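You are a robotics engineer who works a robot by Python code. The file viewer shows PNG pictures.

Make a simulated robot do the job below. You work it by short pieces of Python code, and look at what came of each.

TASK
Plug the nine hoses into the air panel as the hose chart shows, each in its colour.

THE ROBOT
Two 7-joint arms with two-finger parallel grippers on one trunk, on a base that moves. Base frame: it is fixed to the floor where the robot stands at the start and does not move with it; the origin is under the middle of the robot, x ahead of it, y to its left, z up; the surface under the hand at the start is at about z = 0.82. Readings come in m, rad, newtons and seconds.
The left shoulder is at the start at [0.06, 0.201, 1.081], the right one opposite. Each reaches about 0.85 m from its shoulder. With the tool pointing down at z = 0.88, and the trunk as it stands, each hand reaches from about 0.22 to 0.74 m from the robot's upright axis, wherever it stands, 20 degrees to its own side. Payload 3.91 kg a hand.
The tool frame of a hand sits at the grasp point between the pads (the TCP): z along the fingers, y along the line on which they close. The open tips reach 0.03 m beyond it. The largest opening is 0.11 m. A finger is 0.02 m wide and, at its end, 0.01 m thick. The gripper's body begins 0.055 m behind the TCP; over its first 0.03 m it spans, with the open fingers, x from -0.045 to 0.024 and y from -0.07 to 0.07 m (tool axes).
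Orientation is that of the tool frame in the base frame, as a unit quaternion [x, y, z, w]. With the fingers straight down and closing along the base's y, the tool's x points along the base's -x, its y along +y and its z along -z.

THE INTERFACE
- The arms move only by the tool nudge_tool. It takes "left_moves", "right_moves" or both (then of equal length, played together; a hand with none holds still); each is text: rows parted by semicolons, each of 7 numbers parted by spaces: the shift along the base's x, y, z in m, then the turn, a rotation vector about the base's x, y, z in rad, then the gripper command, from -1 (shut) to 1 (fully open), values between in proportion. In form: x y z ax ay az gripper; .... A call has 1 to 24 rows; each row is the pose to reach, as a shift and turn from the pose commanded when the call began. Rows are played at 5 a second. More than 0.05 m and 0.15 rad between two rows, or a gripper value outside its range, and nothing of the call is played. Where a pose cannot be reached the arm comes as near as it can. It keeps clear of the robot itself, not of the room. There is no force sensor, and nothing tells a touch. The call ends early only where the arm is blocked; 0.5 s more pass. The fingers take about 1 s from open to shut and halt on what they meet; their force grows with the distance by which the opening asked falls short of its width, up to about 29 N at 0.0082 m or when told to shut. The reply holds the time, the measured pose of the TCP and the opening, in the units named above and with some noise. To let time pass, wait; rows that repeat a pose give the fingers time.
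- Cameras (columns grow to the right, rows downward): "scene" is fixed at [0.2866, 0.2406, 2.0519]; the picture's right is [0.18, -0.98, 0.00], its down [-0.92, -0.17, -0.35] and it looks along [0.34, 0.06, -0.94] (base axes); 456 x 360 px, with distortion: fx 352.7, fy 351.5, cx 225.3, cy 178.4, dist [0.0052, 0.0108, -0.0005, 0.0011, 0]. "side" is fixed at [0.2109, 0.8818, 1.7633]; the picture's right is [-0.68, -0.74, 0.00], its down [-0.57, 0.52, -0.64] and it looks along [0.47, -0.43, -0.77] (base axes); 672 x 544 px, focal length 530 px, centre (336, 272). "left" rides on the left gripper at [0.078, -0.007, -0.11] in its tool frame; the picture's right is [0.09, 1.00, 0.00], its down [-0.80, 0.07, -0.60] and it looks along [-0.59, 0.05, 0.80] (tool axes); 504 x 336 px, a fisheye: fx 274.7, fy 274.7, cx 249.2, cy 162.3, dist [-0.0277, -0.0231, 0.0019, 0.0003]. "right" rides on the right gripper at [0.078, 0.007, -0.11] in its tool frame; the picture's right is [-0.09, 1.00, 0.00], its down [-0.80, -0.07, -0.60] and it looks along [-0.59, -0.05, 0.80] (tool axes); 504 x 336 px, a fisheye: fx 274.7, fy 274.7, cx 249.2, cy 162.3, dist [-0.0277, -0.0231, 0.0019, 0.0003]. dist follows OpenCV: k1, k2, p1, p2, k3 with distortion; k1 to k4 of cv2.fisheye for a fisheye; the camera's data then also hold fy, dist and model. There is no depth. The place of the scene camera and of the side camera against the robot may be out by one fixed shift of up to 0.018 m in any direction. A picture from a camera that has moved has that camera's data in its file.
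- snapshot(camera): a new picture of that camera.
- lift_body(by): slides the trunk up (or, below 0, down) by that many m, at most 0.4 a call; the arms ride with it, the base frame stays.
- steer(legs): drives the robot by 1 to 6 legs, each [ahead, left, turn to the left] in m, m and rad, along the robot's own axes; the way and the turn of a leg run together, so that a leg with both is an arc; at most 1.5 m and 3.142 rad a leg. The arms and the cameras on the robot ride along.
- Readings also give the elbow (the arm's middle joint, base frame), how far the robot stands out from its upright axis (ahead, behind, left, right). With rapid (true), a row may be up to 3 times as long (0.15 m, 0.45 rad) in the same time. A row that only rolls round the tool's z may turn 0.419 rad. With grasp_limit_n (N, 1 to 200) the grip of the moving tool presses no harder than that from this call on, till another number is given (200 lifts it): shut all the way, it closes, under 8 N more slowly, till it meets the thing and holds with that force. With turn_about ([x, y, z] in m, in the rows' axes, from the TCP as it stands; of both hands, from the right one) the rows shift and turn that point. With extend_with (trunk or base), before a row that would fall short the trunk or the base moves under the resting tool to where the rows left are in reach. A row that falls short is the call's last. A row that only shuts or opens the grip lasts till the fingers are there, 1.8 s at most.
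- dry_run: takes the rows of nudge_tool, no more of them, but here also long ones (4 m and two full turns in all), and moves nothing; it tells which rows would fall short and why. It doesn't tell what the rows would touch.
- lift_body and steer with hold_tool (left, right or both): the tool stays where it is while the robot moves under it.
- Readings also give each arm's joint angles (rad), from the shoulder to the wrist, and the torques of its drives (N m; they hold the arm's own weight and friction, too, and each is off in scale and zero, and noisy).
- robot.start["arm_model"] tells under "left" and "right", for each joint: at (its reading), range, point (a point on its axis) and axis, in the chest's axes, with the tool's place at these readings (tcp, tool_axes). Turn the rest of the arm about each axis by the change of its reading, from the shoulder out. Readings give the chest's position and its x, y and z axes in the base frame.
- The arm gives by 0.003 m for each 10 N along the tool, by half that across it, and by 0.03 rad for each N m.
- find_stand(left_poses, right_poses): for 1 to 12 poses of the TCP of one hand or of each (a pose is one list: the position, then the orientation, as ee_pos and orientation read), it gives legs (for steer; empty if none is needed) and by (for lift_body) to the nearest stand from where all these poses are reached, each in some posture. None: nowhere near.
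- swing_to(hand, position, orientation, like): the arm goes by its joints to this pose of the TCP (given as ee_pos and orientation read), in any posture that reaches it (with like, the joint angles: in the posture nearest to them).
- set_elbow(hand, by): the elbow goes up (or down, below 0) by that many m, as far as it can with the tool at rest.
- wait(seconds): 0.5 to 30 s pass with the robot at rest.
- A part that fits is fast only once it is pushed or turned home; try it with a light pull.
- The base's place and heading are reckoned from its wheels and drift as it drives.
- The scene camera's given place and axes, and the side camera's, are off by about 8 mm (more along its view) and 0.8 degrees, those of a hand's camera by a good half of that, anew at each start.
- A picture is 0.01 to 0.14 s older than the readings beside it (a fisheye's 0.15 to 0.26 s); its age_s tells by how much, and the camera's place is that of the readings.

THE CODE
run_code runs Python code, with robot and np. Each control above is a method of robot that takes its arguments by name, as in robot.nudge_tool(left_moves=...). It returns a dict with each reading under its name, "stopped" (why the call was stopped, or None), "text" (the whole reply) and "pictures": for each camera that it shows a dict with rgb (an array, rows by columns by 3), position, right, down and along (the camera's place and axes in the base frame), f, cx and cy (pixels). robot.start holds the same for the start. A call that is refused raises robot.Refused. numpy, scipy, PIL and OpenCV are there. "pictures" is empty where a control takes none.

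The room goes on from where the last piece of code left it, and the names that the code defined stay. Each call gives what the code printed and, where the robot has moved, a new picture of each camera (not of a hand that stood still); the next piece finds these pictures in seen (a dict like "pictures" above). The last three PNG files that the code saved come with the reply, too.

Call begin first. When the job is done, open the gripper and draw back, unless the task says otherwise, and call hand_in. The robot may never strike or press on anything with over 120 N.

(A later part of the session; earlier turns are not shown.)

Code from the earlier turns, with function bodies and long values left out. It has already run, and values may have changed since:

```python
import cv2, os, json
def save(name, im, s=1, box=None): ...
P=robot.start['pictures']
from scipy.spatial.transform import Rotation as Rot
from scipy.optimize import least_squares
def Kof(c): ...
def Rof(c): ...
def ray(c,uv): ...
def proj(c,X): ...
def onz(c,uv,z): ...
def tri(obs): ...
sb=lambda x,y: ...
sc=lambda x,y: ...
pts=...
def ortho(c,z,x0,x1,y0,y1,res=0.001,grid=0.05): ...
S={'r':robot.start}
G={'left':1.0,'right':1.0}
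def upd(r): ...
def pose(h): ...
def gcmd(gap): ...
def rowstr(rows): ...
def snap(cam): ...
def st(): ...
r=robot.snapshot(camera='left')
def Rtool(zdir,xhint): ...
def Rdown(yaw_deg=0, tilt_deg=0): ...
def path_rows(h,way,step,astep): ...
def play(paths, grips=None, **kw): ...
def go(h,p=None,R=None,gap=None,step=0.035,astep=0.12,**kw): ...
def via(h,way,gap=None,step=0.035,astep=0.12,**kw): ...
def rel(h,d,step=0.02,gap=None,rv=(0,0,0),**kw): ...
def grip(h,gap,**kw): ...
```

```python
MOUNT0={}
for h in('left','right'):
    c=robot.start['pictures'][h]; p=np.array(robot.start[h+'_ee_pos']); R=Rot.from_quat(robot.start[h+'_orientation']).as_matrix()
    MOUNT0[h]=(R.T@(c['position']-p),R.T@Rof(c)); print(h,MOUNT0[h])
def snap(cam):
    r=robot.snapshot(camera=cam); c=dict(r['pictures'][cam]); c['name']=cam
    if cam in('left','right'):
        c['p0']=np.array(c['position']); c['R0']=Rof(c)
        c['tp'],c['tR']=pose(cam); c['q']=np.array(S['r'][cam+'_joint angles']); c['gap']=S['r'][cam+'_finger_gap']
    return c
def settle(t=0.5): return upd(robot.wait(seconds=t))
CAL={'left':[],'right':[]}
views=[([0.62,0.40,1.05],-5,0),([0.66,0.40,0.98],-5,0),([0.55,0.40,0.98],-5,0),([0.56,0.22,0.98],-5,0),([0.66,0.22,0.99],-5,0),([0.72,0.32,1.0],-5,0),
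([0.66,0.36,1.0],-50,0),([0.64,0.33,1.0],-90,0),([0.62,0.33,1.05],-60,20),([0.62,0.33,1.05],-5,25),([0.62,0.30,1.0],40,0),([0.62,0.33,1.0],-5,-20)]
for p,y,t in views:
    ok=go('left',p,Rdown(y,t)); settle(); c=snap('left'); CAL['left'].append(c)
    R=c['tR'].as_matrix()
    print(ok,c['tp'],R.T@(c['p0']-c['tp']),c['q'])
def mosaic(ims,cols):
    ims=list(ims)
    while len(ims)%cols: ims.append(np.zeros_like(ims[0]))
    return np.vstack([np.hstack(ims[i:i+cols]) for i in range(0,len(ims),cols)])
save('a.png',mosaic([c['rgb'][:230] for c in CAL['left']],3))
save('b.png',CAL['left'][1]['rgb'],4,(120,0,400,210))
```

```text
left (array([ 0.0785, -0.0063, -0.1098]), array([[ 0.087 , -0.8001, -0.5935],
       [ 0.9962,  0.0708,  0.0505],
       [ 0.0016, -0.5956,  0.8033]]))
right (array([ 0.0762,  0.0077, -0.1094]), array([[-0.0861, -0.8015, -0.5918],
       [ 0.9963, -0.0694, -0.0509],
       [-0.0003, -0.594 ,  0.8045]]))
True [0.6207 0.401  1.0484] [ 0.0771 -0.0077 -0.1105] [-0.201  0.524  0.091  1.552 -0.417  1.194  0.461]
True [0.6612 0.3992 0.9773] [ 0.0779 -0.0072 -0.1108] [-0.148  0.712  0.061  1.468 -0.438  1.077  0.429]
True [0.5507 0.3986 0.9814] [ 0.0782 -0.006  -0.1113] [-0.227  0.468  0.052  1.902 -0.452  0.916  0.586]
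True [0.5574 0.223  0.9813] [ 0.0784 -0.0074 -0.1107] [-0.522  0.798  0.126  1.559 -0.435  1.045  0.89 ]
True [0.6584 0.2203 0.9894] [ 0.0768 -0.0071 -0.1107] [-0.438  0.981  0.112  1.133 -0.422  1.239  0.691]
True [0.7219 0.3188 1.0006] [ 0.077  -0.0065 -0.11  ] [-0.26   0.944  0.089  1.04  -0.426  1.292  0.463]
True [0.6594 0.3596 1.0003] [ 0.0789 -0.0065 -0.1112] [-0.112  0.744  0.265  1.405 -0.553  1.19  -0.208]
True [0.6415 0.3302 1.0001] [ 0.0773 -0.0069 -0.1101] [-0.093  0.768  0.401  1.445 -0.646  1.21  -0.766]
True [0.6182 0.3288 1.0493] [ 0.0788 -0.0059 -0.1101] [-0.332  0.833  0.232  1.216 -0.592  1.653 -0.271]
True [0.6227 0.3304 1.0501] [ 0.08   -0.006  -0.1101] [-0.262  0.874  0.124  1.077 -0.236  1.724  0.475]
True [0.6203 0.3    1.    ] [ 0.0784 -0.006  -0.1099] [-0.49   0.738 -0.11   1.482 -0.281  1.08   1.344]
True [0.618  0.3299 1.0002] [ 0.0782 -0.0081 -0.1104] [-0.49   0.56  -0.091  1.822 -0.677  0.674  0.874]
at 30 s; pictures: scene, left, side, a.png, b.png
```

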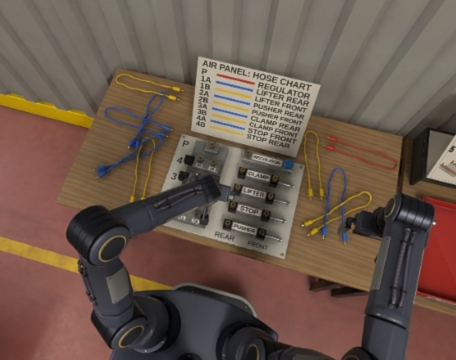

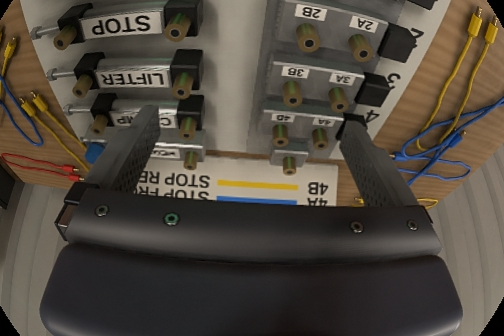

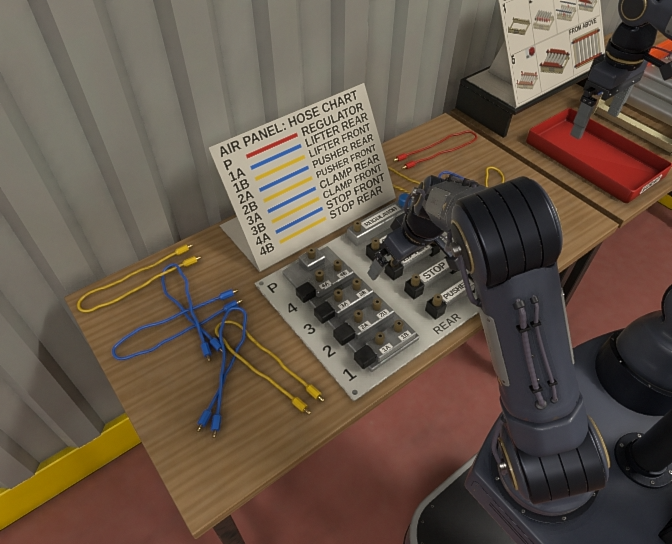

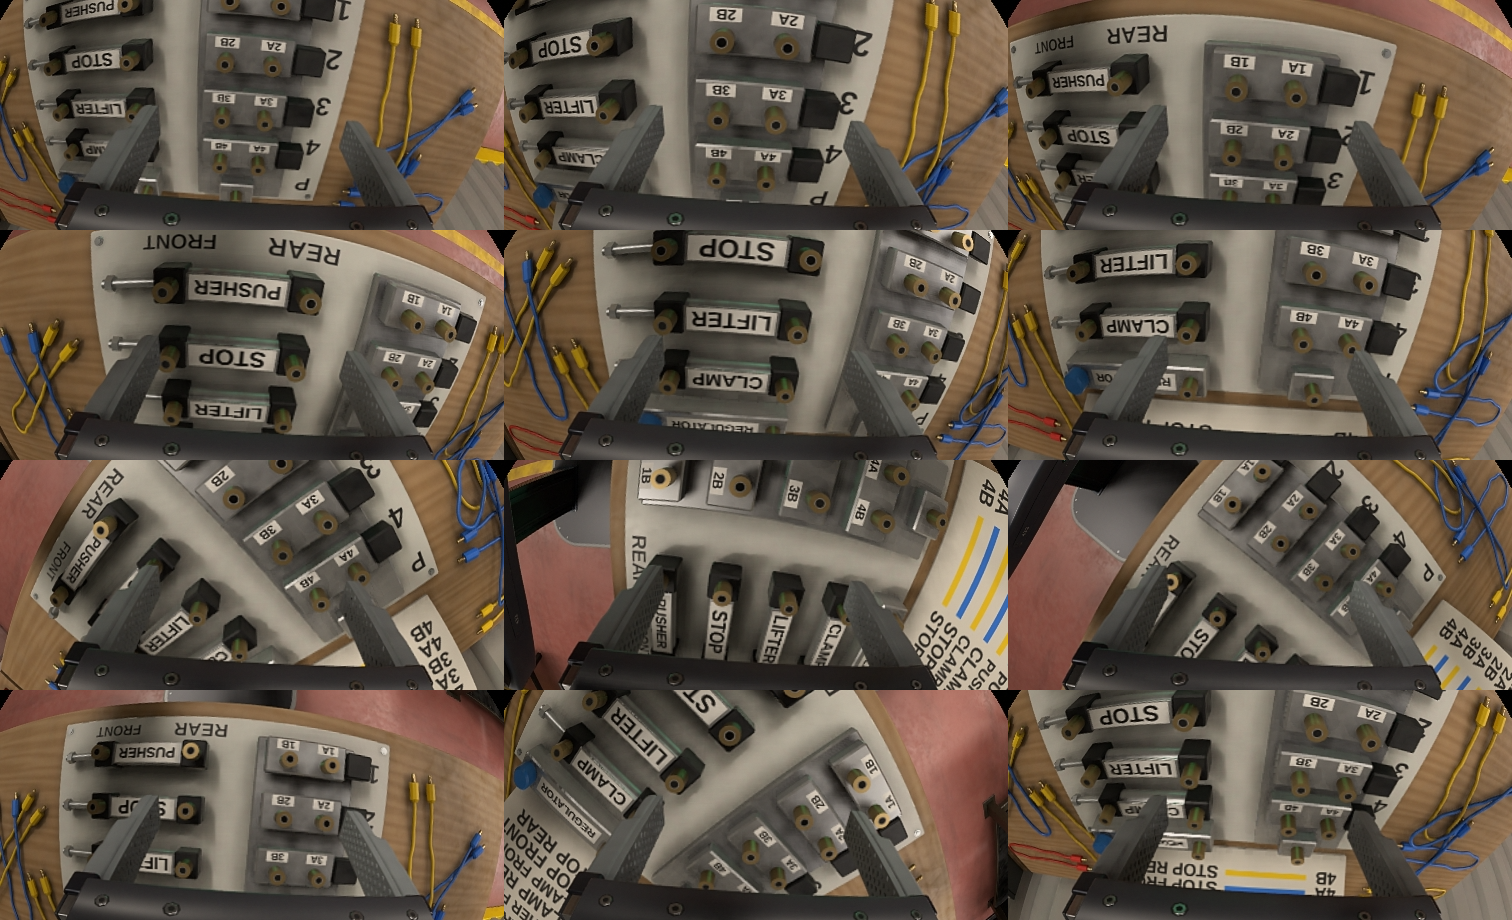

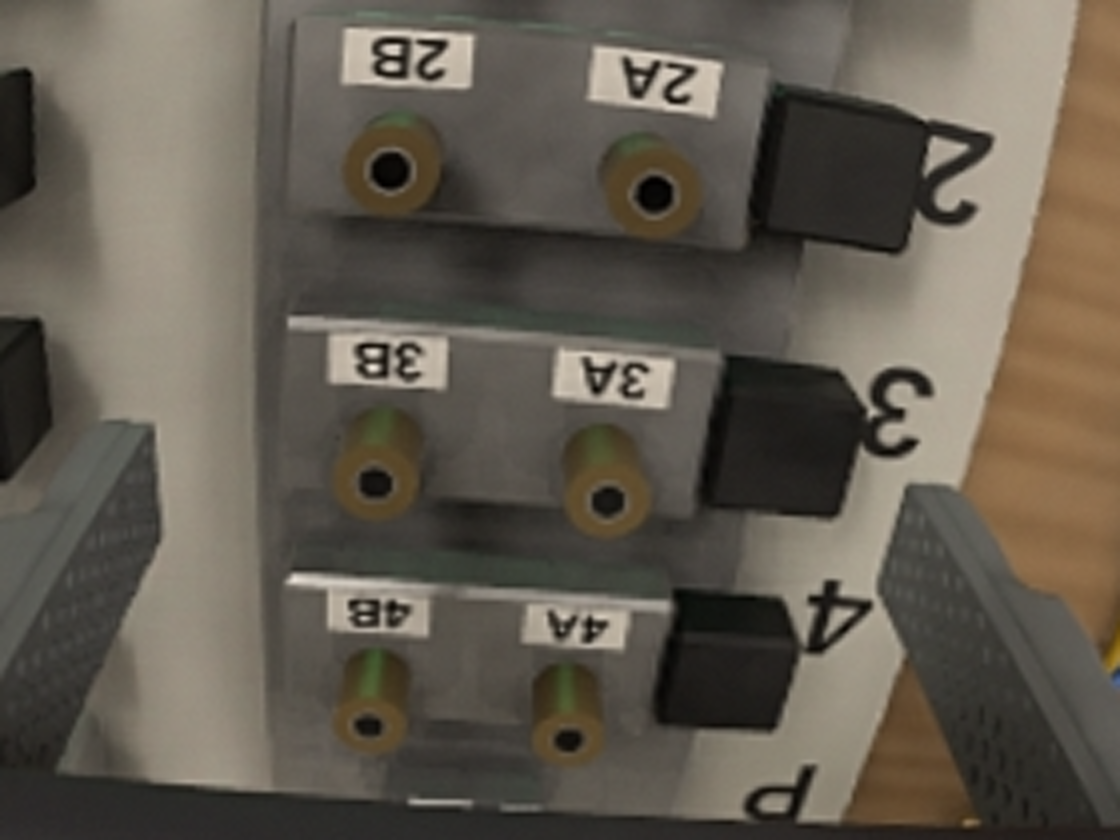

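```python
L=[]
for i in range(6):
    settle(); c=snap('left'); print(c['tp'],c['tR'].as_quat(),c['p0'],c['along'],c['right'])
go('left',[0.52,0.62,1.12],Rdown(-5,0))
views=[([0.62,0.20,1.05],-5,0),([0.66,0.20,0.98],-5,0),([0.55,0.22,0.98],-5,0),([0.56,0.38,0.98],-5,0),([0.66,0.38,0.99],-5,0),([0.72,0.32,1.0],-5,0),
([0.66,0.28,1.0],40,0),([0.64,0.31,1.0],80,0),([0.62,0.31,1.05],50,20),([0.62,0.31,1.05],-5,25),([0.62,0.32,1.0],-50,0),([0.62,0.31,1.0],-5,-20)]
for p,y,t in views:
    ok=go('right',p,Rdown(y,t)); settle(); c=snap('right'); CAL['right'].append(c)
    R=c['tR'].as_matrix()
    print(ok,c['tp'],R.T@(c['p0']-c['tp']),c['q'])
```

```text
[0.618  0.3299 1.0001] [ 0.044   0.9837 -0.007   0.174 ] [0.5064 0.3315 1.077 ] [ 0.8342 -0.0189 -0.5511] [ 0.0044  0.9996 -0.0277]
[0.618  0.3299 1.0001] [ 0.044   0.9837 -0.007   0.174 ] [0.5064 0.3315 1.0771] [ 0.8342 -0.0189 -0.551 ] [ 0.0043  0.9996 -0.0278]
[0.618  0.3299 1.0001] [ 0.044   0.9837 -0.007   0.174 ] [0.5064 0.3315 1.0771] [ 0.8342 -0.0189 -0.551 ] [ 0.0043  0.9996 -0.0277]
[0.618  0.3299 1.0001] [ 0.044   0.9837 -0.007   0.174 ] [0.5064 0.3315 1.0771] [ 0.8342 -0.0189 -0.551 ] [ 0.0043  0.9996 -0.0278]
[0.618  0.3299 1.0001] [ 0.044   0.9837 -0.007   0.174 ] [0.5064 0.3315 1.0771] [ 0.8342 -0.0189 -0.551 ] [ 0.0043  0.9996 -0.0278]
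[0.618  0.3299 1.0001] [ 0.044   0.9837 -0.007   0.174 ] [0.5064 0.3315 1.0771] [ 0.8342 -0.0189 -0.551 ] [ 0.0043  0.9996 -0.0278]
True [0.6169 0.2005 1.0507] [ 0.0766  0.0075 -0.1082] [-0.387  0.67   0.042  1.403 -0.365  1.239  0.571]
True [0.6623 0.1983 0.9797] [ 0.0777  0.008  -0.1098] [-0.328  0.86   0.021  1.297 -0.382  1.138  0.522]
True [0.5495 0.2225 0.9779] [ 0.0778  0.0065 -0.1107] [-0.452  0.641  0.007  1.752 -0.396  0.944  0.724]
True [0.5589 0.3793 0.9819] [ 0.0786  0.0071 -0.11  ] [-0.7    0.915  0.052  1.412 -0.335  1.08   0.939]
True [0.661  0.3807 0.9917] [ 0.0782  0.0072 -0.1093] [-0.604  1.129  0.065  0.93  -0.346  1.312  0.77 ]
True [0.7231 0.3192 0.9976] [ 0.0804  0.0063 -0.109 ] [-0.49   1.196  0.047  0.707 -0.36   1.422  0.59 ]
True [0.658  0.2798 1.0014] [ 0.0785  0.0065 -0.1108] [-0.396  0.932  0.18   1.187 -0.475  1.248 -0.061]
True [0.6396 0.31   0.9995] [ 0.0787  0.0084 -0.1094] [-0.367  0.963  0.347  1.211 -0.602  1.278 -0.628]
True [0.6185 0.3109 1.0495] [ 0.0782  0.0069 -0.1092] [-0.553  1.068  0.188  0.899 -0.511  1.765 -0.182]
True [0.6209 0.3077 1.0491] [ 0.0782  0.0086 -0.1112] [-0.464  1.093  0.106  0.789 -0.145  1.813  0.623]
True [0.621  0.3211 1.0009] [ 0.0785  0.007  -0.1094] [-0.679  0.908 -0.155  1.285 -0.192  1.145  1.452]
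True [0.6194 0.3099 0.999 ] [ 0.0793  0.0075 -0.1106] [-0.728  0.778 -0.115  1.588 -0.592  0.785  1.009]
at 62 s; pictures: scene, right, left, side
```

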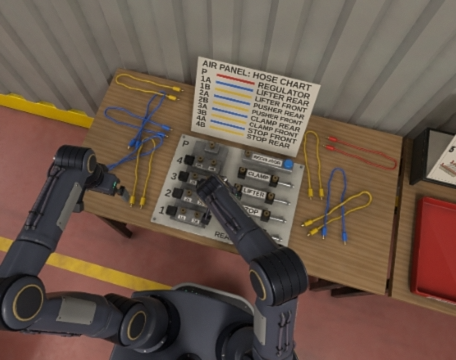

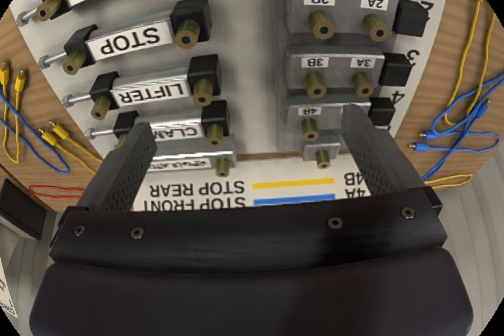

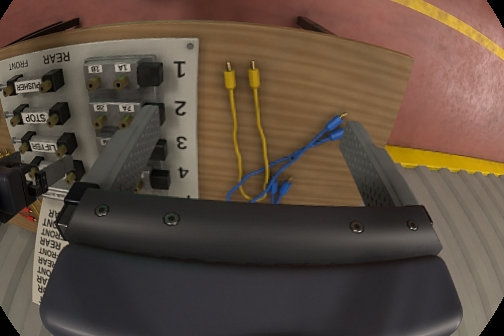

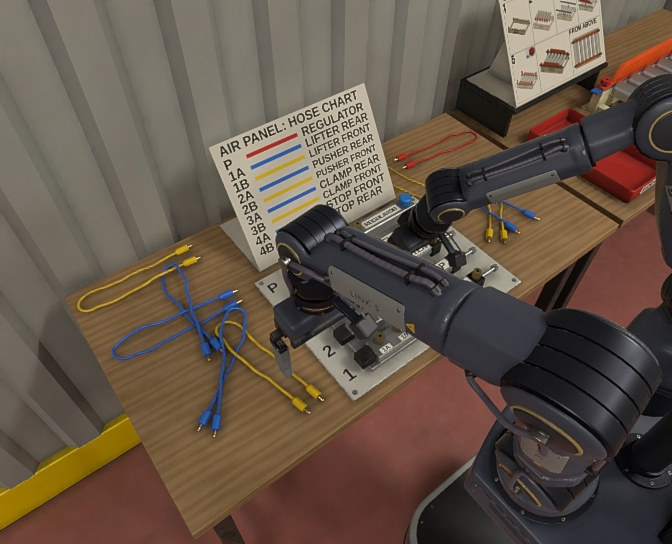

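```python
r=robot.wait(seconds=0.5); print(r['text'])
for h in('left','right'):
    ts=np.array([c['tR'].as_matrix().T@(c['p0']-c['tp']) for c in CAL[h]])
    Rs=Rot.from_matrix([c['tR'].as_matrix().T@c['R0'] for c in CAL[h]])
    print(h,ts.mean(0),ts.std(0),Rs.mean().as_matrix(),(Rs*Rs.mean().inv()).magnitude())
    MOUNT0[h]=(np.array([0.078,-0.007 if h=='left' else 0.007,-0.11]),Rs.mean().as_matrix())
SOCK={k:tri([(P['side'],sb(*a)),(P['scene'],sc(*b))])[0] for k,(a,b) in pts.items() if k in('P','4A','4B','3A','3B','2A','2B','REG','CR','CF','LR','LF','SR','SF','PR','PF')}
SOCK['1A']=2*SOCK['2A']-SOCK['3A']; SOCK['1B']=2*SOCK['2B']-SOCK['3B']
def draw(c,pts,s=2,col=(255,0,0),box=None):
    im=cv2.resize(c['rgb'],None,fx=s,fy=s,interpolation=cv2.INTER_CUBIC)
    for k,X in pts.items():
        u=(proj(c,X)+.5)*s-.5
        if 0<=u[0]<im.shape[1] and 0<=u[1]<im.shape[0]:
            cv2.circle(im,tuple(np.round(u).astype(int)),2,col,-1); cv2.putText(im,k,tuple(np.round(u+[5,-5]).astype(int)),0,0.4,col,1)
    if box is not None: im=im[box[1]*s:box[3]*s,box[0]*s:box[2]*s]
    return im
save('a.png',mosaic([draw(c,SOCK,1)[:230] for c in [CAL['left'][1],CAL['left'][3],CAL['left'][7],CAL['right'][1],CAL['right'][3],CAL['right'][7]]],3))
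```

```text
time: 62.6
left_ee_pos: [0.5199, 0.6219, 1.1191]
left_orientation: [0.044, 0.999, -0.004, -0.001]
left_finger_gap: 0.11
left_joint angles: [0.002, 0.017, -0.188, 1.731, -0.346, 1.339, -0.119]
left_joint torques: [-2.23, -6.51, 1.94, -5.46, 0.03, 0.08, -0.01]
left_elbow: [0.2125, 0.6115, 1.3993]
right_ee_pos: [0.6194, 0.31, 0.9989]
right_orientation: [0.043, 0.984, -0.01, 0.173]
right_finger_gap: 0.1102
right_joint angles: [-0.728, 0.778, -0.115, 1.587, -0.592, 0.785, 1.009]
right_joint torques: [-4.54, -13.52, 1.08, -5.2, -0.23, -0.1, 0.02]
right_elbow: [0.3451, 0.1486, 1.3635]
trunk travel left (down, up): [-0.525, 0.065]
robot x, y, heading: [0.1204, 0.303, -0.085]
stands out: [0.517, 0.287, 0.423, 0.298]
chest position: [0.1219, 0.3039, 1.0796]
chest axes: [[0.9961, -0.0882, -0.0016], [0.0882, 0.9961, -0.001], [0.0016, 0.0009, 1.0]]
left [ 0.0781 -0.0068 -0.1105] [0.0009 0.0007 0.0004] [[ 0.0883 -0.8011 -0.592 ]
 [ 0.9961  0.0709  0.0526]
 [-0.0002 -0.5943  0.8042]] [0.0029 0.0022 0.0017 0.0013 0.0014 0.0033 0.0009 0.0025 0.0015 0.004  0.0045 0.0024]
right [ 0.0784  0.0073 -0.1098] [0.0009 0.0007 0.0008] [[-0.0883 -0.801  -0.5921]
 [ 0.9961 -0.0703 -0.0534]
 [ 0.0012 -0.5945  0.8041]] [0.0024 0.0035 0.0007 0.0019 0.0019 0.0026 0.0014 0.0016 0.0014 0.0017 0.0026 0.0013]
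at 63 s; pictures: scene, side, a.png
```

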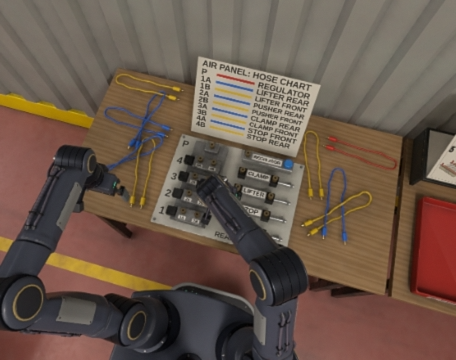

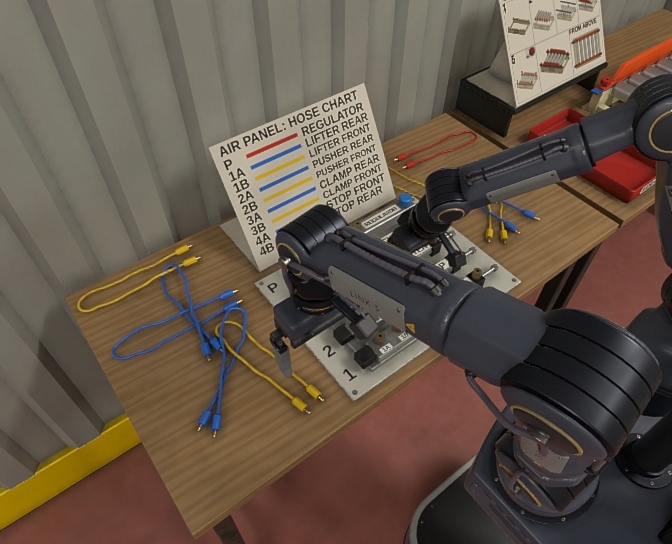

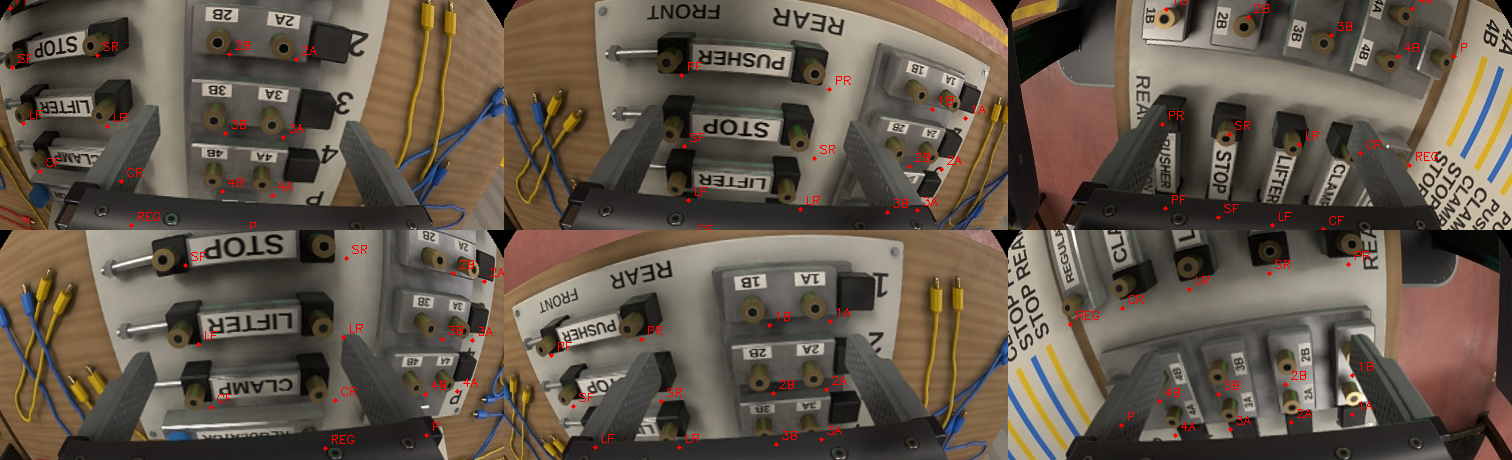

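```python
for h,s in(('left',1),('right',-1)):
    M=np.array([[0.0883*s,-0.80105,-0.59205],[0.9961,0.0706*s,0.0530*s],[0,-0.5944,0.80415]]); u,_,vt=np.linalg.svd(M); MOUNT0[h]=(np.array([0.0782,-0.007*s,-0.1101]),u@vt)
MOUNT={h:(MOUNT0[h][0].copy(),MOUNT0[h][1].copy()) for h in MOUNT0}
def fixcam(c,M=None):
    h=c['name']; M=M or MOUNT[h]
    Rt=c['R0']@MOUNT0[h][1].T; pt=c['p0']-Rt@MOUNT0[h][0]
    c['Tp'],c['TR']=pt,Rt
    Rc=Rt@M[1]; c['position']=pt+Rt@M[0]; c['right'],c['down'],c['along']=Rc.T
    return c
_snap=snap
def snap(cam):
    c=_snap(cam)
    return fixcam(c) if cam in MOUNT else c
for h in CAL:
    for c in CAL[h]: fixcam(c)
def patch(c,X,half=0.012,res=0.00025,ax=((0,-1,0),(-1,0,0))):
    n=int(round(half/res)); g=np.arange(-n,n+1)*res; U,V=np.meshgrid(g,g)
    W=X+U[...,None]*np.array(ax[0])+V[...,None]*np.array(ax[1])
    uv=proj(c,W.reshape(-1,3)).astype(np.float32).reshape(*U.shape,2)
    return cv2.remap(c['rgb'],uv[...,0],uv[...,1],cv2.INTER_CUBIC,borderValue=(128,128,128)),W
def hole_tpl(res=0.00025):
    n=int(0.0062/res); g=np.arange(-n,n+1)*res; r=np.hypot(*np.meshgrid(g,g))
    t=np.where(r<0.003,0.1,np.where(r<0.0038,1.15,1.0)).astype(np.float32)
    return cv2.GaussianBlur(t,(0,0),2.0),(r<=0.0062).astype(np.float32)
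TPL,TM=hole_tpl()
def visible(c,uv):
    u,v=uv
    if not(8<u<496 and 6<v<192): return False
    return True
def find_hole(c,X,search=0.004):
    im,W=patch(c,X,half=search+0.0065)
    g=im[...,0].astype(np.float32)
    s=cv2.matchTemplate(g,TPL,cv2.TM_CCOEFF_NORMED,mask=TM); s=np.nan_to_num(s,nan=-1,posinf=-1,neginf=-1)
    i,j=np.unravel_index(s.argmax(),s.shape); n=TPL.shape[0]//2
    if i in(0,s.shape[0]-1) or j in(0,s.shape[1]-1): return None,0
    di=0.5*(s[i-1,j]-s[i+1,j])/(s[i-1,j]-2*s[i,j]+s[i+1,j]); dj=0.5*(s[i,j-1]-s[i,j+1])/(s[i,j-1]-2*s[i,j]+s[i,j+1])
    Y=W[i+n,j+n]+di*(W[1,0]-W[0,0])+dj*(W[0,1]-W[0,0])
    return proj(c,Y),float(s[i,j])
# first guess of the offset
c=CAL['left'][1]; c2=CAL['left'][7]
X,e=tri([(c,(217.5,42.5)),(c2,(1243-1008,26))]); print(X,e,X-SOCK['2B'])
off=X-SOCK['2B']
SK={k:np.r_[(v+off)[:2],X[2]] for k,v in SOCK.items()}
def collect(search,thr):
    obs=[]
    for h in CAL:
        for i,c in enumerate(CAL[h]):
            for k,X in SK.items():
                if not visible(c,proj(c,X)): continue
                uv,s=find_hole(c,X,search)
                if s>thr: obs.append((h,i,k,uv,s))
    return obs
obs=collect(0.009,0.8); print(len(obs))
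keys=list(SK)
def ba(obs,fs=1.0):
    def unpack(x):
        M={h:(MOUNT0[h][0]+x[6*i:6*i+3],MOUNT0[h][1]@Rot.from_rotvec(x[6*i+3:6*i+6]).as_matrix()) for i,h in enumerate(('left','right'))}
        return M,x[12:].reshape(-1,3)
    grp={}
    for h,i,k,uv,s in obs: grp.setdefault((h,i),[]).append((keys.index(k),uv))
    def f(x):
        M,X=unpack(x); out=[]
        for (h,i),l in grp.items():
            c=fixcam(dict(CAL[h][i]),M[h]); out.append((proj(c,X[[a for a,_ in l]])-np.array([b for _,b in l])).ravel())
        out.append((X-X0).ravel()*5); out.append(x[:12]*20)
        return np.concatenate(out)
    X0=np.array([SK[k] for k in keys])
    s=least_squares(f,np.r_[np.zeros(12),X0.ravel()],loss='soft_l1',f_scale=fs)
    M,X=unpack(s.x); res=s.fun[:2*len(obs)].reshape(-1,2)
    print('mount',s.x[:12],'rms',np.sqrt((res**2).mean()),'med',np.median(np.linalg.norm(res,axis=1)))
    return M,X,res,grp
for it in range(2):
    M,X,res,grp=ba(obs,0.7)
    MOUNT.update(M); SK={k:X[i] for i,k in enumerate(keys)}
    for h in CAL:
        for c in CAL[h]: fixcam(c)
    if it==0: obs=collect(0.003,0.8); print(len(obs))
for k in keys: print(k,SK[k],sum(o[2]==k for o in obs))
j=0
for g,l in grp.items():
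    print(g,len(l),res[j:j+len(l)].mean(0).round(2),res[j:j+len(l)].std(0).round(2)); j+=len(l)
```

```text
[0.6257 0.3743 0.8698] [array([ 0., -0.]), array([0., 0.])] [-0.0044 -0.0109 -0.0234]
82
mount [-0.0004 -0.0032 -0.0018 -0.0077  0.0089  0.0062 -0.0063 -0.0001 -0.0003  0.0145  0.0022  0.009 ] rms 0.40772655748334613 med 0.3856636762738014
162
mount [-0.0001 -0.0033 -0.0007 -0.0092  0.0081  0.0064 -0.0049  0.0013  0.0018  0.0065 -0.0025  0.0067] rms 0.5539309042929929 med 0.5895795427147129
P [0.8223 0.3809 0.8698] 0
4A [0.7652 0.411  0.8839] 12
4B [0.7606 0.3611 0.8836] 11
3A [0.6977 0.4177 0.8832] 17
3B [0.6929 0.3678 0.8831] 19
2A [0.6297 0.424  0.8838] 14
2B [0.6251 0.3742 0.8836] 21
REG [0.8157 0.2474 0.8698] 0
CR [0.7501 0.2515 0.8828] 11
CF [0.7374 0.1378 0.8698] 0
LR [0.6823 0.258  0.8827] 17
LF [0.6702 0.1446 0.8698] 0
SR [0.6146 0.2648 0.8828] 19
SF [0.6052 0.1498 0.8698] 0
PR [0.5469 0.2714 0.8836] 8
PF [0.5395 0.1552 0.8698] 0
1A [0.5622 0.4305 0.8846] 8
1B [0.5572 0.381  0.8853] 5
('left', 0) 9 [ 0.29 -0.27] [0.15 0.11]
('left', 1) 8 [0.01 0.53] [0.22 0.09]
('left', 2) 5 [ 0.94 -0.57] [0.17 0.35]
('left', 3) 5 [-0.23 -0.08] [0.22 0.32]
('left', 4) 7 [0.15 0.24] [0.17 0.11]
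('left', 5) 6 [-0.71 -0.38] [0.34 0.16]
('left', 6) 6 [-0.1   0.27] [0.23 0.24]
('left', 7) 6 [-0.77 -0.87] [0.2 0.1]
('left', 8) 8 [0.37 0.49] [0.29 0.3 ]
('left', 9) 8 [-0.84  0.34] [0.15 0.28]
('left', 10) 5 [-0.14  0.02] [0.3  0.08]
('left', 11) 9 [ 0.53 -0.2 ] [0.21 0.22]
('right', 0) 8 [0.58 0.24] [0.11 0.14]
('right', 1) 7 [-0.78 -0.83] [0.18 0.21]
('right', 2) 5 [ 0.15 -0.02] [0.29 0.2 ]
('right', 3) 5 [-0.12  0.22] [0.15 0.14]
('right', 4) 9 [-0.97 -0.06] [0.31 0.18]
('right', 5) 5 [1.06 0.89] [0.1  0.08]
('right', 6) 6 [ 0.63 -0.54] [0.15 0.26]
('right', 7) 7 [-0.3  -0.04] [0.35 0.12]
('right', 8) 4 [ 0.08 -0.64] [0.1  0.18]
('right', 9) 8 [-0.42 -0.11] [0.1  0.17]
('right', 10) 9 [-0.02 -0.02] [0.14 0.22]
('right', 11) 7 [0.7  1.05] [0.25 0.17]
at 63 s; pictures: none, as the robot has not moved
```

```python
d=np.mean([SK[k]-SOCK[k] for k in('CR','LR','SR','PR')],0)
for k in('REG','CF','LF','SF','PF'): SK[k]=np.r_[(SOCK[k]+d)[:2],0.883]
SK['P']=np.r_[(SOCK['P']+np.mean([SK[k]-SOCK[k] for k in('4A','4B')],0))[:2],0.8835]
for it,sr in enumerate((0.007,0.003)):
    obs=collect(sr,0.78); print(len(obs))
    M,X,res,grp=ba(obs,0.7)
    MOUNT.update(M); SK={k:X[i] for i,k in enumerate(keys)}
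    for h in CAL:
        for c in CAL[h]: fixcam(c)
th=np.arctan2(*(SK['4A']+SK['4B']+SK['CR']-SK['1A']-SK['1B']-SK['PR'])[[1,0]]); print(np.degrees(th))
Rp=Rot.from_euler('z',th)
for k in keys: print(k,SK[k],Rp.inv().apply(SK[k]-SK['1A'])*1000,sum(o[2]==k for o in obs))
save('a.png',mosaic([draw(c,SK,1)[:230] for c in [CAL['left'][5],CAL['left'][3],CAL['left'][11],CAL['right'][1],CAL['right'][5],CAL['right'][7]]],3))
```

```text
231
mount [-0.0002 -0.003  -0.0005 -0.0082  0.0075  0.0054 -0.0036  0.0017  0.0028  0.001  -0.0029  0.0063] rms 0.5601031623918005 med 0.6039117079427049
230
mount [-0.0001 -0.0031 -0.0003 -0.0087  0.0076  0.0056 -0.0036  0.0017  0.0028  0.001  -0.003   0.0063] rms 0.5600004212012443 med 0.5961938724039648
-5.571576241673562
P [0.8275 0.3795 0.8833] [269.2493 -25.2136  -0.5325] 6
4A [0.7651 0.411  0.8834] [204.0703   0.1525  -0.4327] 12
4B [0.7608 0.3611 0.8828] [204.5736 -49.9256  -1.0477] 12
3A [0.6975 0.4177 0.8828] [136.1543   0.2434  -1.0294] 17
3B [0.6928 0.3678 0.8826] [136.308  -49.8726  -1.2368] 19
2A [0.6297 0.424  0.8833] [67.9741 -0.0894 -0.495 ] 16
2B [0.625  0.3743 0.8831] [ 68.1811 -50.0085  -0.7426] 21
REG [0.8174 0.2428 0.8833] [ 272.3829 -162.1743   -0.5472] 5
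CR [0.7495 0.2515 0.8833] [ 204.0253 -160.1746   -0.5046] 12
CF [0.7387 0.132  0.8823] [ 204.8658 -280.0776   -1.5248] 11
LR [0.6822 0.2582 0.8826] [ 136.3973 -160.0312   -1.2277] 19
LF [0.671  0.1385 0.8824] [ 136.8183 -280.2588   -1.3919] 13
SR [0.6146 0.2648 0.8824] [  68.4508 -160.0085   -1.4589] 19
SF [0.6031 0.1451 0.8823] [  68.6355 -280.2649   -1.5213] 15
PR [0.5469 0.2714 0.8828] [   0.4062 -160.0068   -1.0048] 8
PF [0.5353 0.1518 0.8826] [   0.4514 -280.1439   -1.2721] 10
1A [0.562  0.4307 0.8838] [0. 0. 0.] 7
1B [0.5572 0.381  0.8833] [  0.0684 -49.941   -0.4904] 8
at 63 s; pictures: a.png
```

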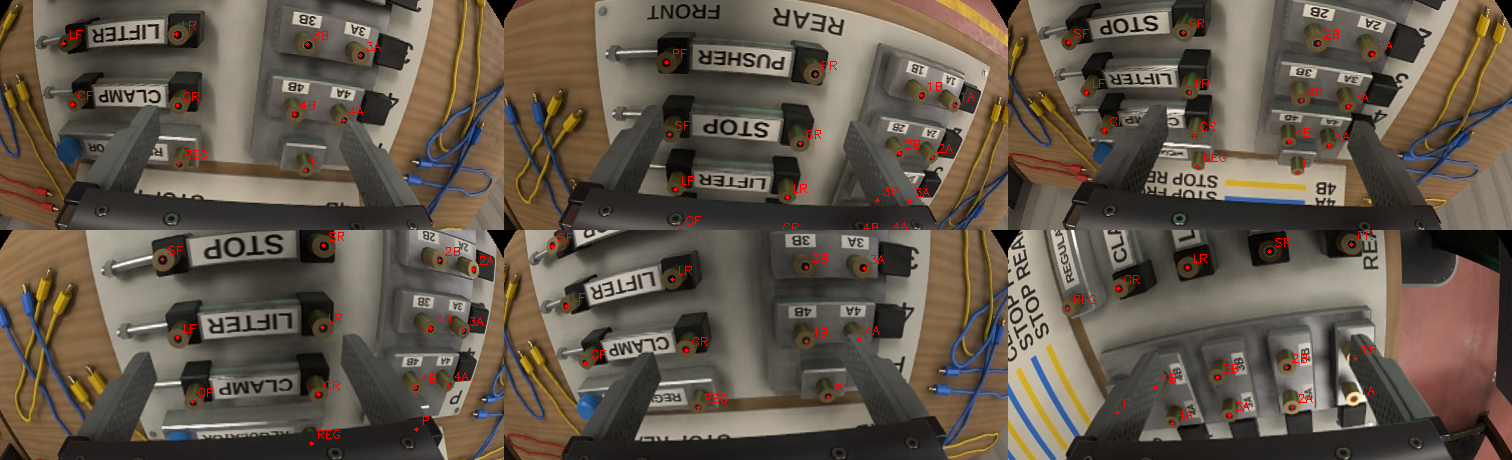

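```python
PM={'1A':(0,0),'1B':(0,-50),'2A':(68,0),'2B':(68,-50),'3A':(136,0),'3B':(136,-50),'4A':(204,0),'4B':(204,-50),'P':(269,-25),'REG':(272,-162),
'PR':(0,-160),'PF':(0,-280),'SR':(68,-160),'SF':(68,-280),'LR':(136,-160),'LF':(136,-280),'CR':(204,-160),'CF':(204,-280)}
PM={k:np.r_[np.array(v)/1000,0] for k,v in PM.items()}
def pan(x): 
    R=Rot.from_euler('z',x[3]); return {k:R.apply(v)+x[:3] for k,v in PM.items()}
s=least_squares(lambda x:np.concatenate([pan(x)[k]-SK[k] for k in keys]),[0.56,0.43,0.88,-0.09]); PX=s.x; print(PX,np.abs(s.fun).max()); SK=pan(PX); PX0=PX.copy()
go('right',[0.58,0.15,1.03],Rdown(-5,0))
V=[]
for p,y in(([0.60,0.0,0.93],-5),([0.62,-0.04,0.92],60),([0.62,-0.04,0.92],-50),([0.74,-0.02,0.92],-5)):
    go('right',p,Rdown(y,0)); settle(); V.append(snap('right'))
save('a.png',mosaic([c['rgb'][:215,60:440] for c in V],2),2)
```

```text
[ 0.5622  0.4305  0.8829 -0.0962] 0.0009144744687455963
at 76 s; pictures: scene, right, side, a.png
```

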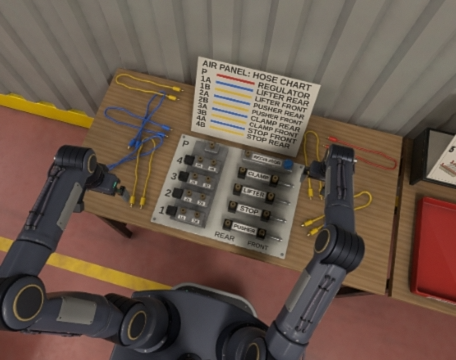

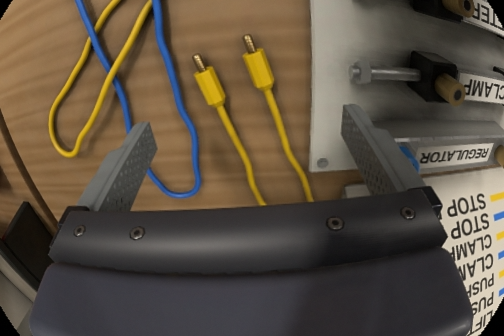

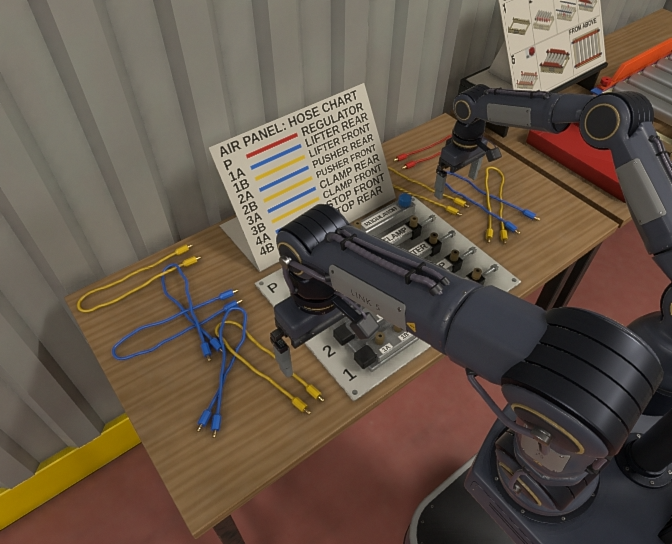

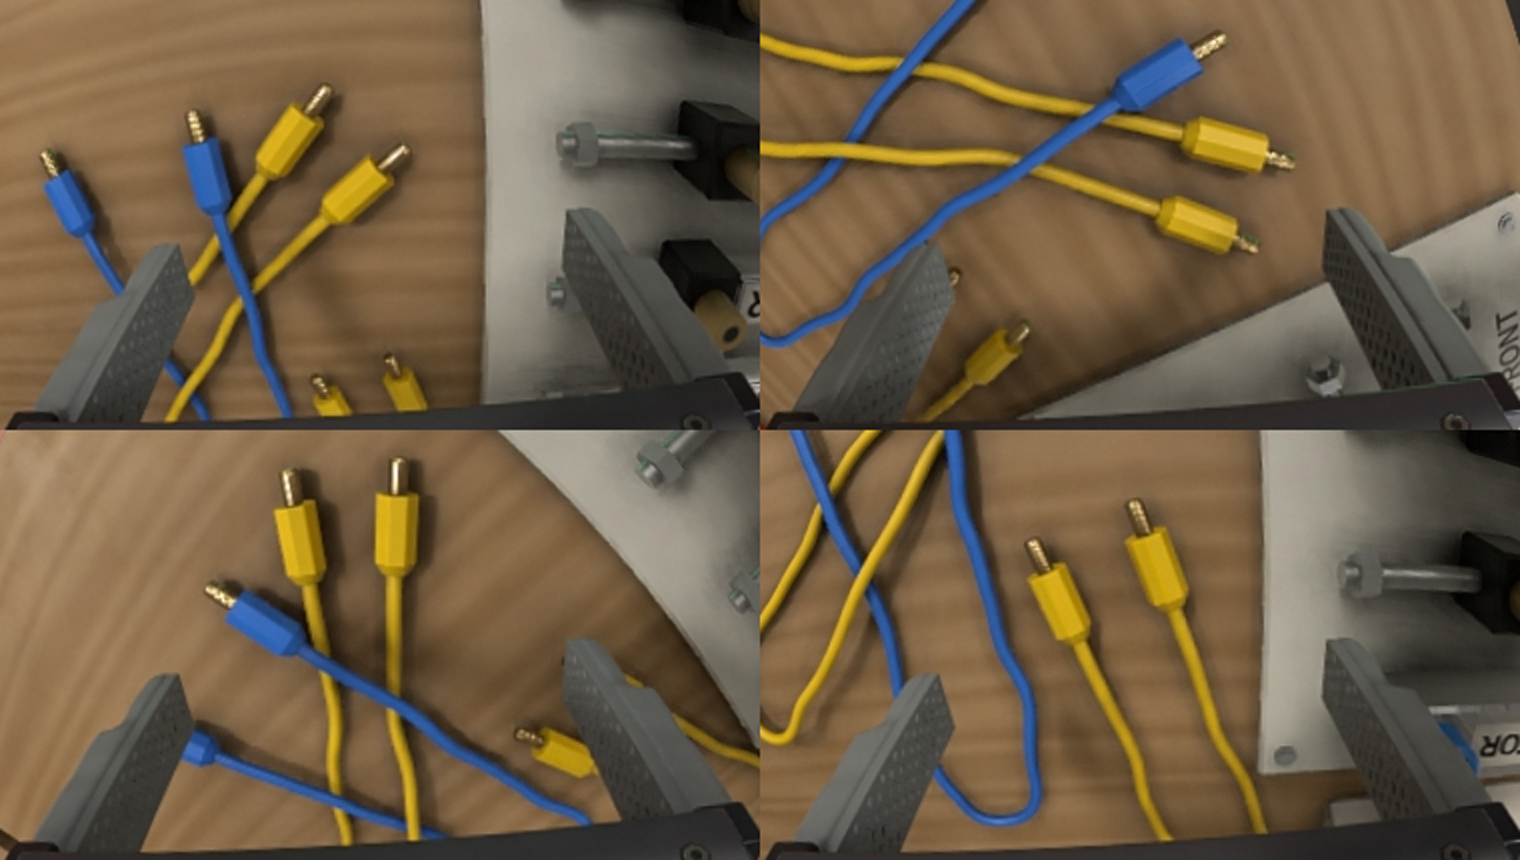

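```python
def m2(i,x,y): return V[i],(60+(x-760*(i%2)+.5)/2-.5,(y-430*(i//2)+.5)/2-.5)
for n,o in dict(tipA=[m2(0,329,85),m2(1,1296,162),m2(2,288,467)],tipB=[m2(0,409,147),m2(1,1259,249),m2(2,399,457)],rearA=[m2(0,262,177),m2(1,1183,133),m2(2,308,586)],rearB=[m2(0,326,220),m2(1,1158,207),m2(2,396,577)],
  pc=[m2(3,1260,773)]).items():
    if len(o)>1: print(n,*tri(o))
im,W=patch(V[2],np.array([0.59,-0.02,0.832]),half=0.05,res=0.0001)
for i in range(0,1001,100): cv2.line(im,(i,0),(i,10),(255,255,255),1); cv2.line(im,(0,i),(10,i),(255,255,255),1)
save('a.png',im)
```

```text
tipA [ 0.5636 -0.0108  0.8279] [array([-0.8, -0.4]), array([-0.3,  0.5]), array([ 0.2, -0.3])]
tipB [0.5946 0.0142 0.8289] [array([-1.4, -0. ]), array([0.3, 0.1]), array([ 1.1, -0.7])]
rearA [ 0.5943 -0.0454  0.831 ] [array([-0.9, -0.6]), array([-0.4,  0.8]), array([ 0.3, -0.3])]
rearB [ 0.6197 -0.0248  0.8286] [array([-0.9, -0.7]), array([-0.7,  1. ]), array([ 0.1, -0.5])]
at 76 s; pictures: a.png
```

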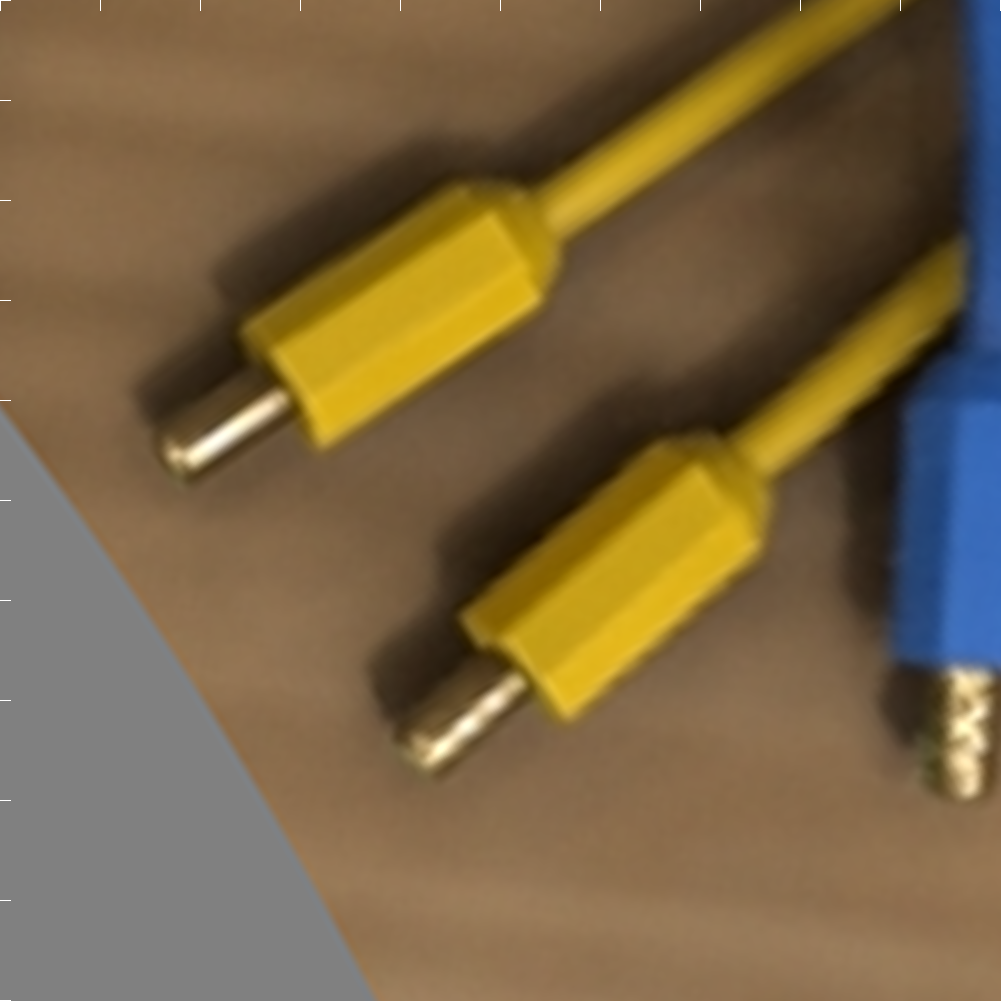

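```python
HO=np.array([0.57,0.05,1.03]); 
go('right',[0.70,-0.02,1.03],None); go('right',HO+[0,0,0.023],Rdown(85,0),gap=0.015)
d=Rdown(85,0).apply([1,0,0]); print(d)
RB=Rdown(85,72)
def dry(h,p,R):
    p0,R0=pose(h); r=robot.dry_run(**{h+'_moves':rowstr([np.r_[np.array(p)-p0,(R*R0.inv()).as_rotvec(),G[h]]])}); print(r['text'])
pB=HO-d*0.012-RB.apply([0,0,0.03])
dry('left',pB-d*0.06,RB); dry('left',pB,RB)
st()
```

```text
[-0.0872 -0.9962  0.    ]
every row is in reach
every row is in reach
left [0.5198 0.621  1.1203] z [-0.002 -0.008 -1.   ] x [-0.996  0.088  0.002] gap 0.11 q [ 0.    0.02 -0.19  1.73 -0.35  1.34 -0.12]
right [0.5697 0.047  1.0542] z [ 0.001 -0.001 -1.   ] x [-0.083 -0.997  0.001] gap 0.0146 q [ 0.06  0.4   0.24  1.64 -0.48  1.2  -1.22]
t 80.6 base [0.1205, 0.303, -0.085] chest [0.1215, 0.3036, 1.0816]
at 81 s; pictures: scene, right, side
```

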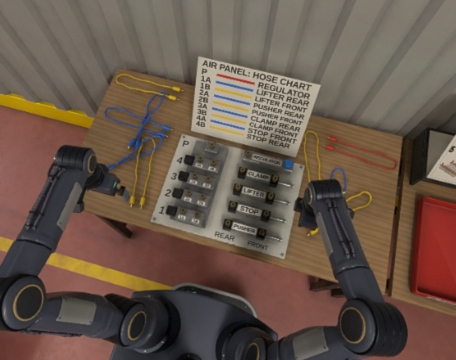

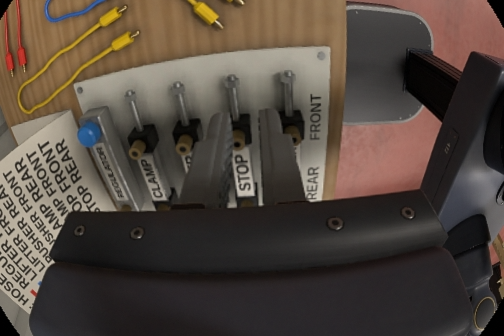

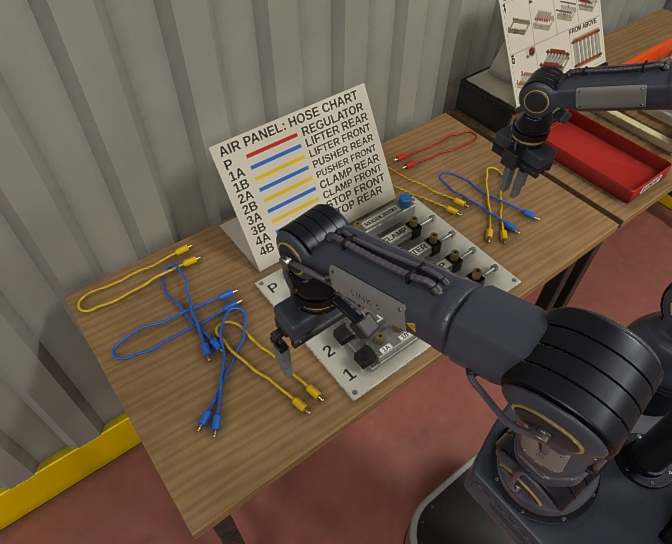

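```python
via('left',[([0.58,0.40,1.08],Rdown(20,10)),(pB-d*0.08,RB)],gap=0.03); settle(); st()
cl=snap('left'); cr=snap('right'); cs=snap('side')
save('a.png',np.hstack([cl['rgb'][:230],cr['rgb'][:230]]),1.5)
save('b.png',cs['rgb'],4,(380,40,620,260))
```

```text
left [0.5825 0.1693 1.0429] z [-0.077 -0.95  -0.303] x [-0.028 -0.302  0.953] gap 0.0301 q [0.01 0.8  0.35 1.74 1.1  0.73 0.89]
right [0.5693 0.0473 1.0544] z [ 0.001  0.001 -1.   ] x [-0.083 -0.997 -0.001] gap 0.0146 q [ 0.06  0.4   0.24  1.64 -0.47  1.21 -1.22]
t 86.0 base [0.1204, 0.303, -0.085] chest [0.1229, 0.3009, 1.0798]
at 86 s; pictures: scene, left, side, a.png, b.png
```

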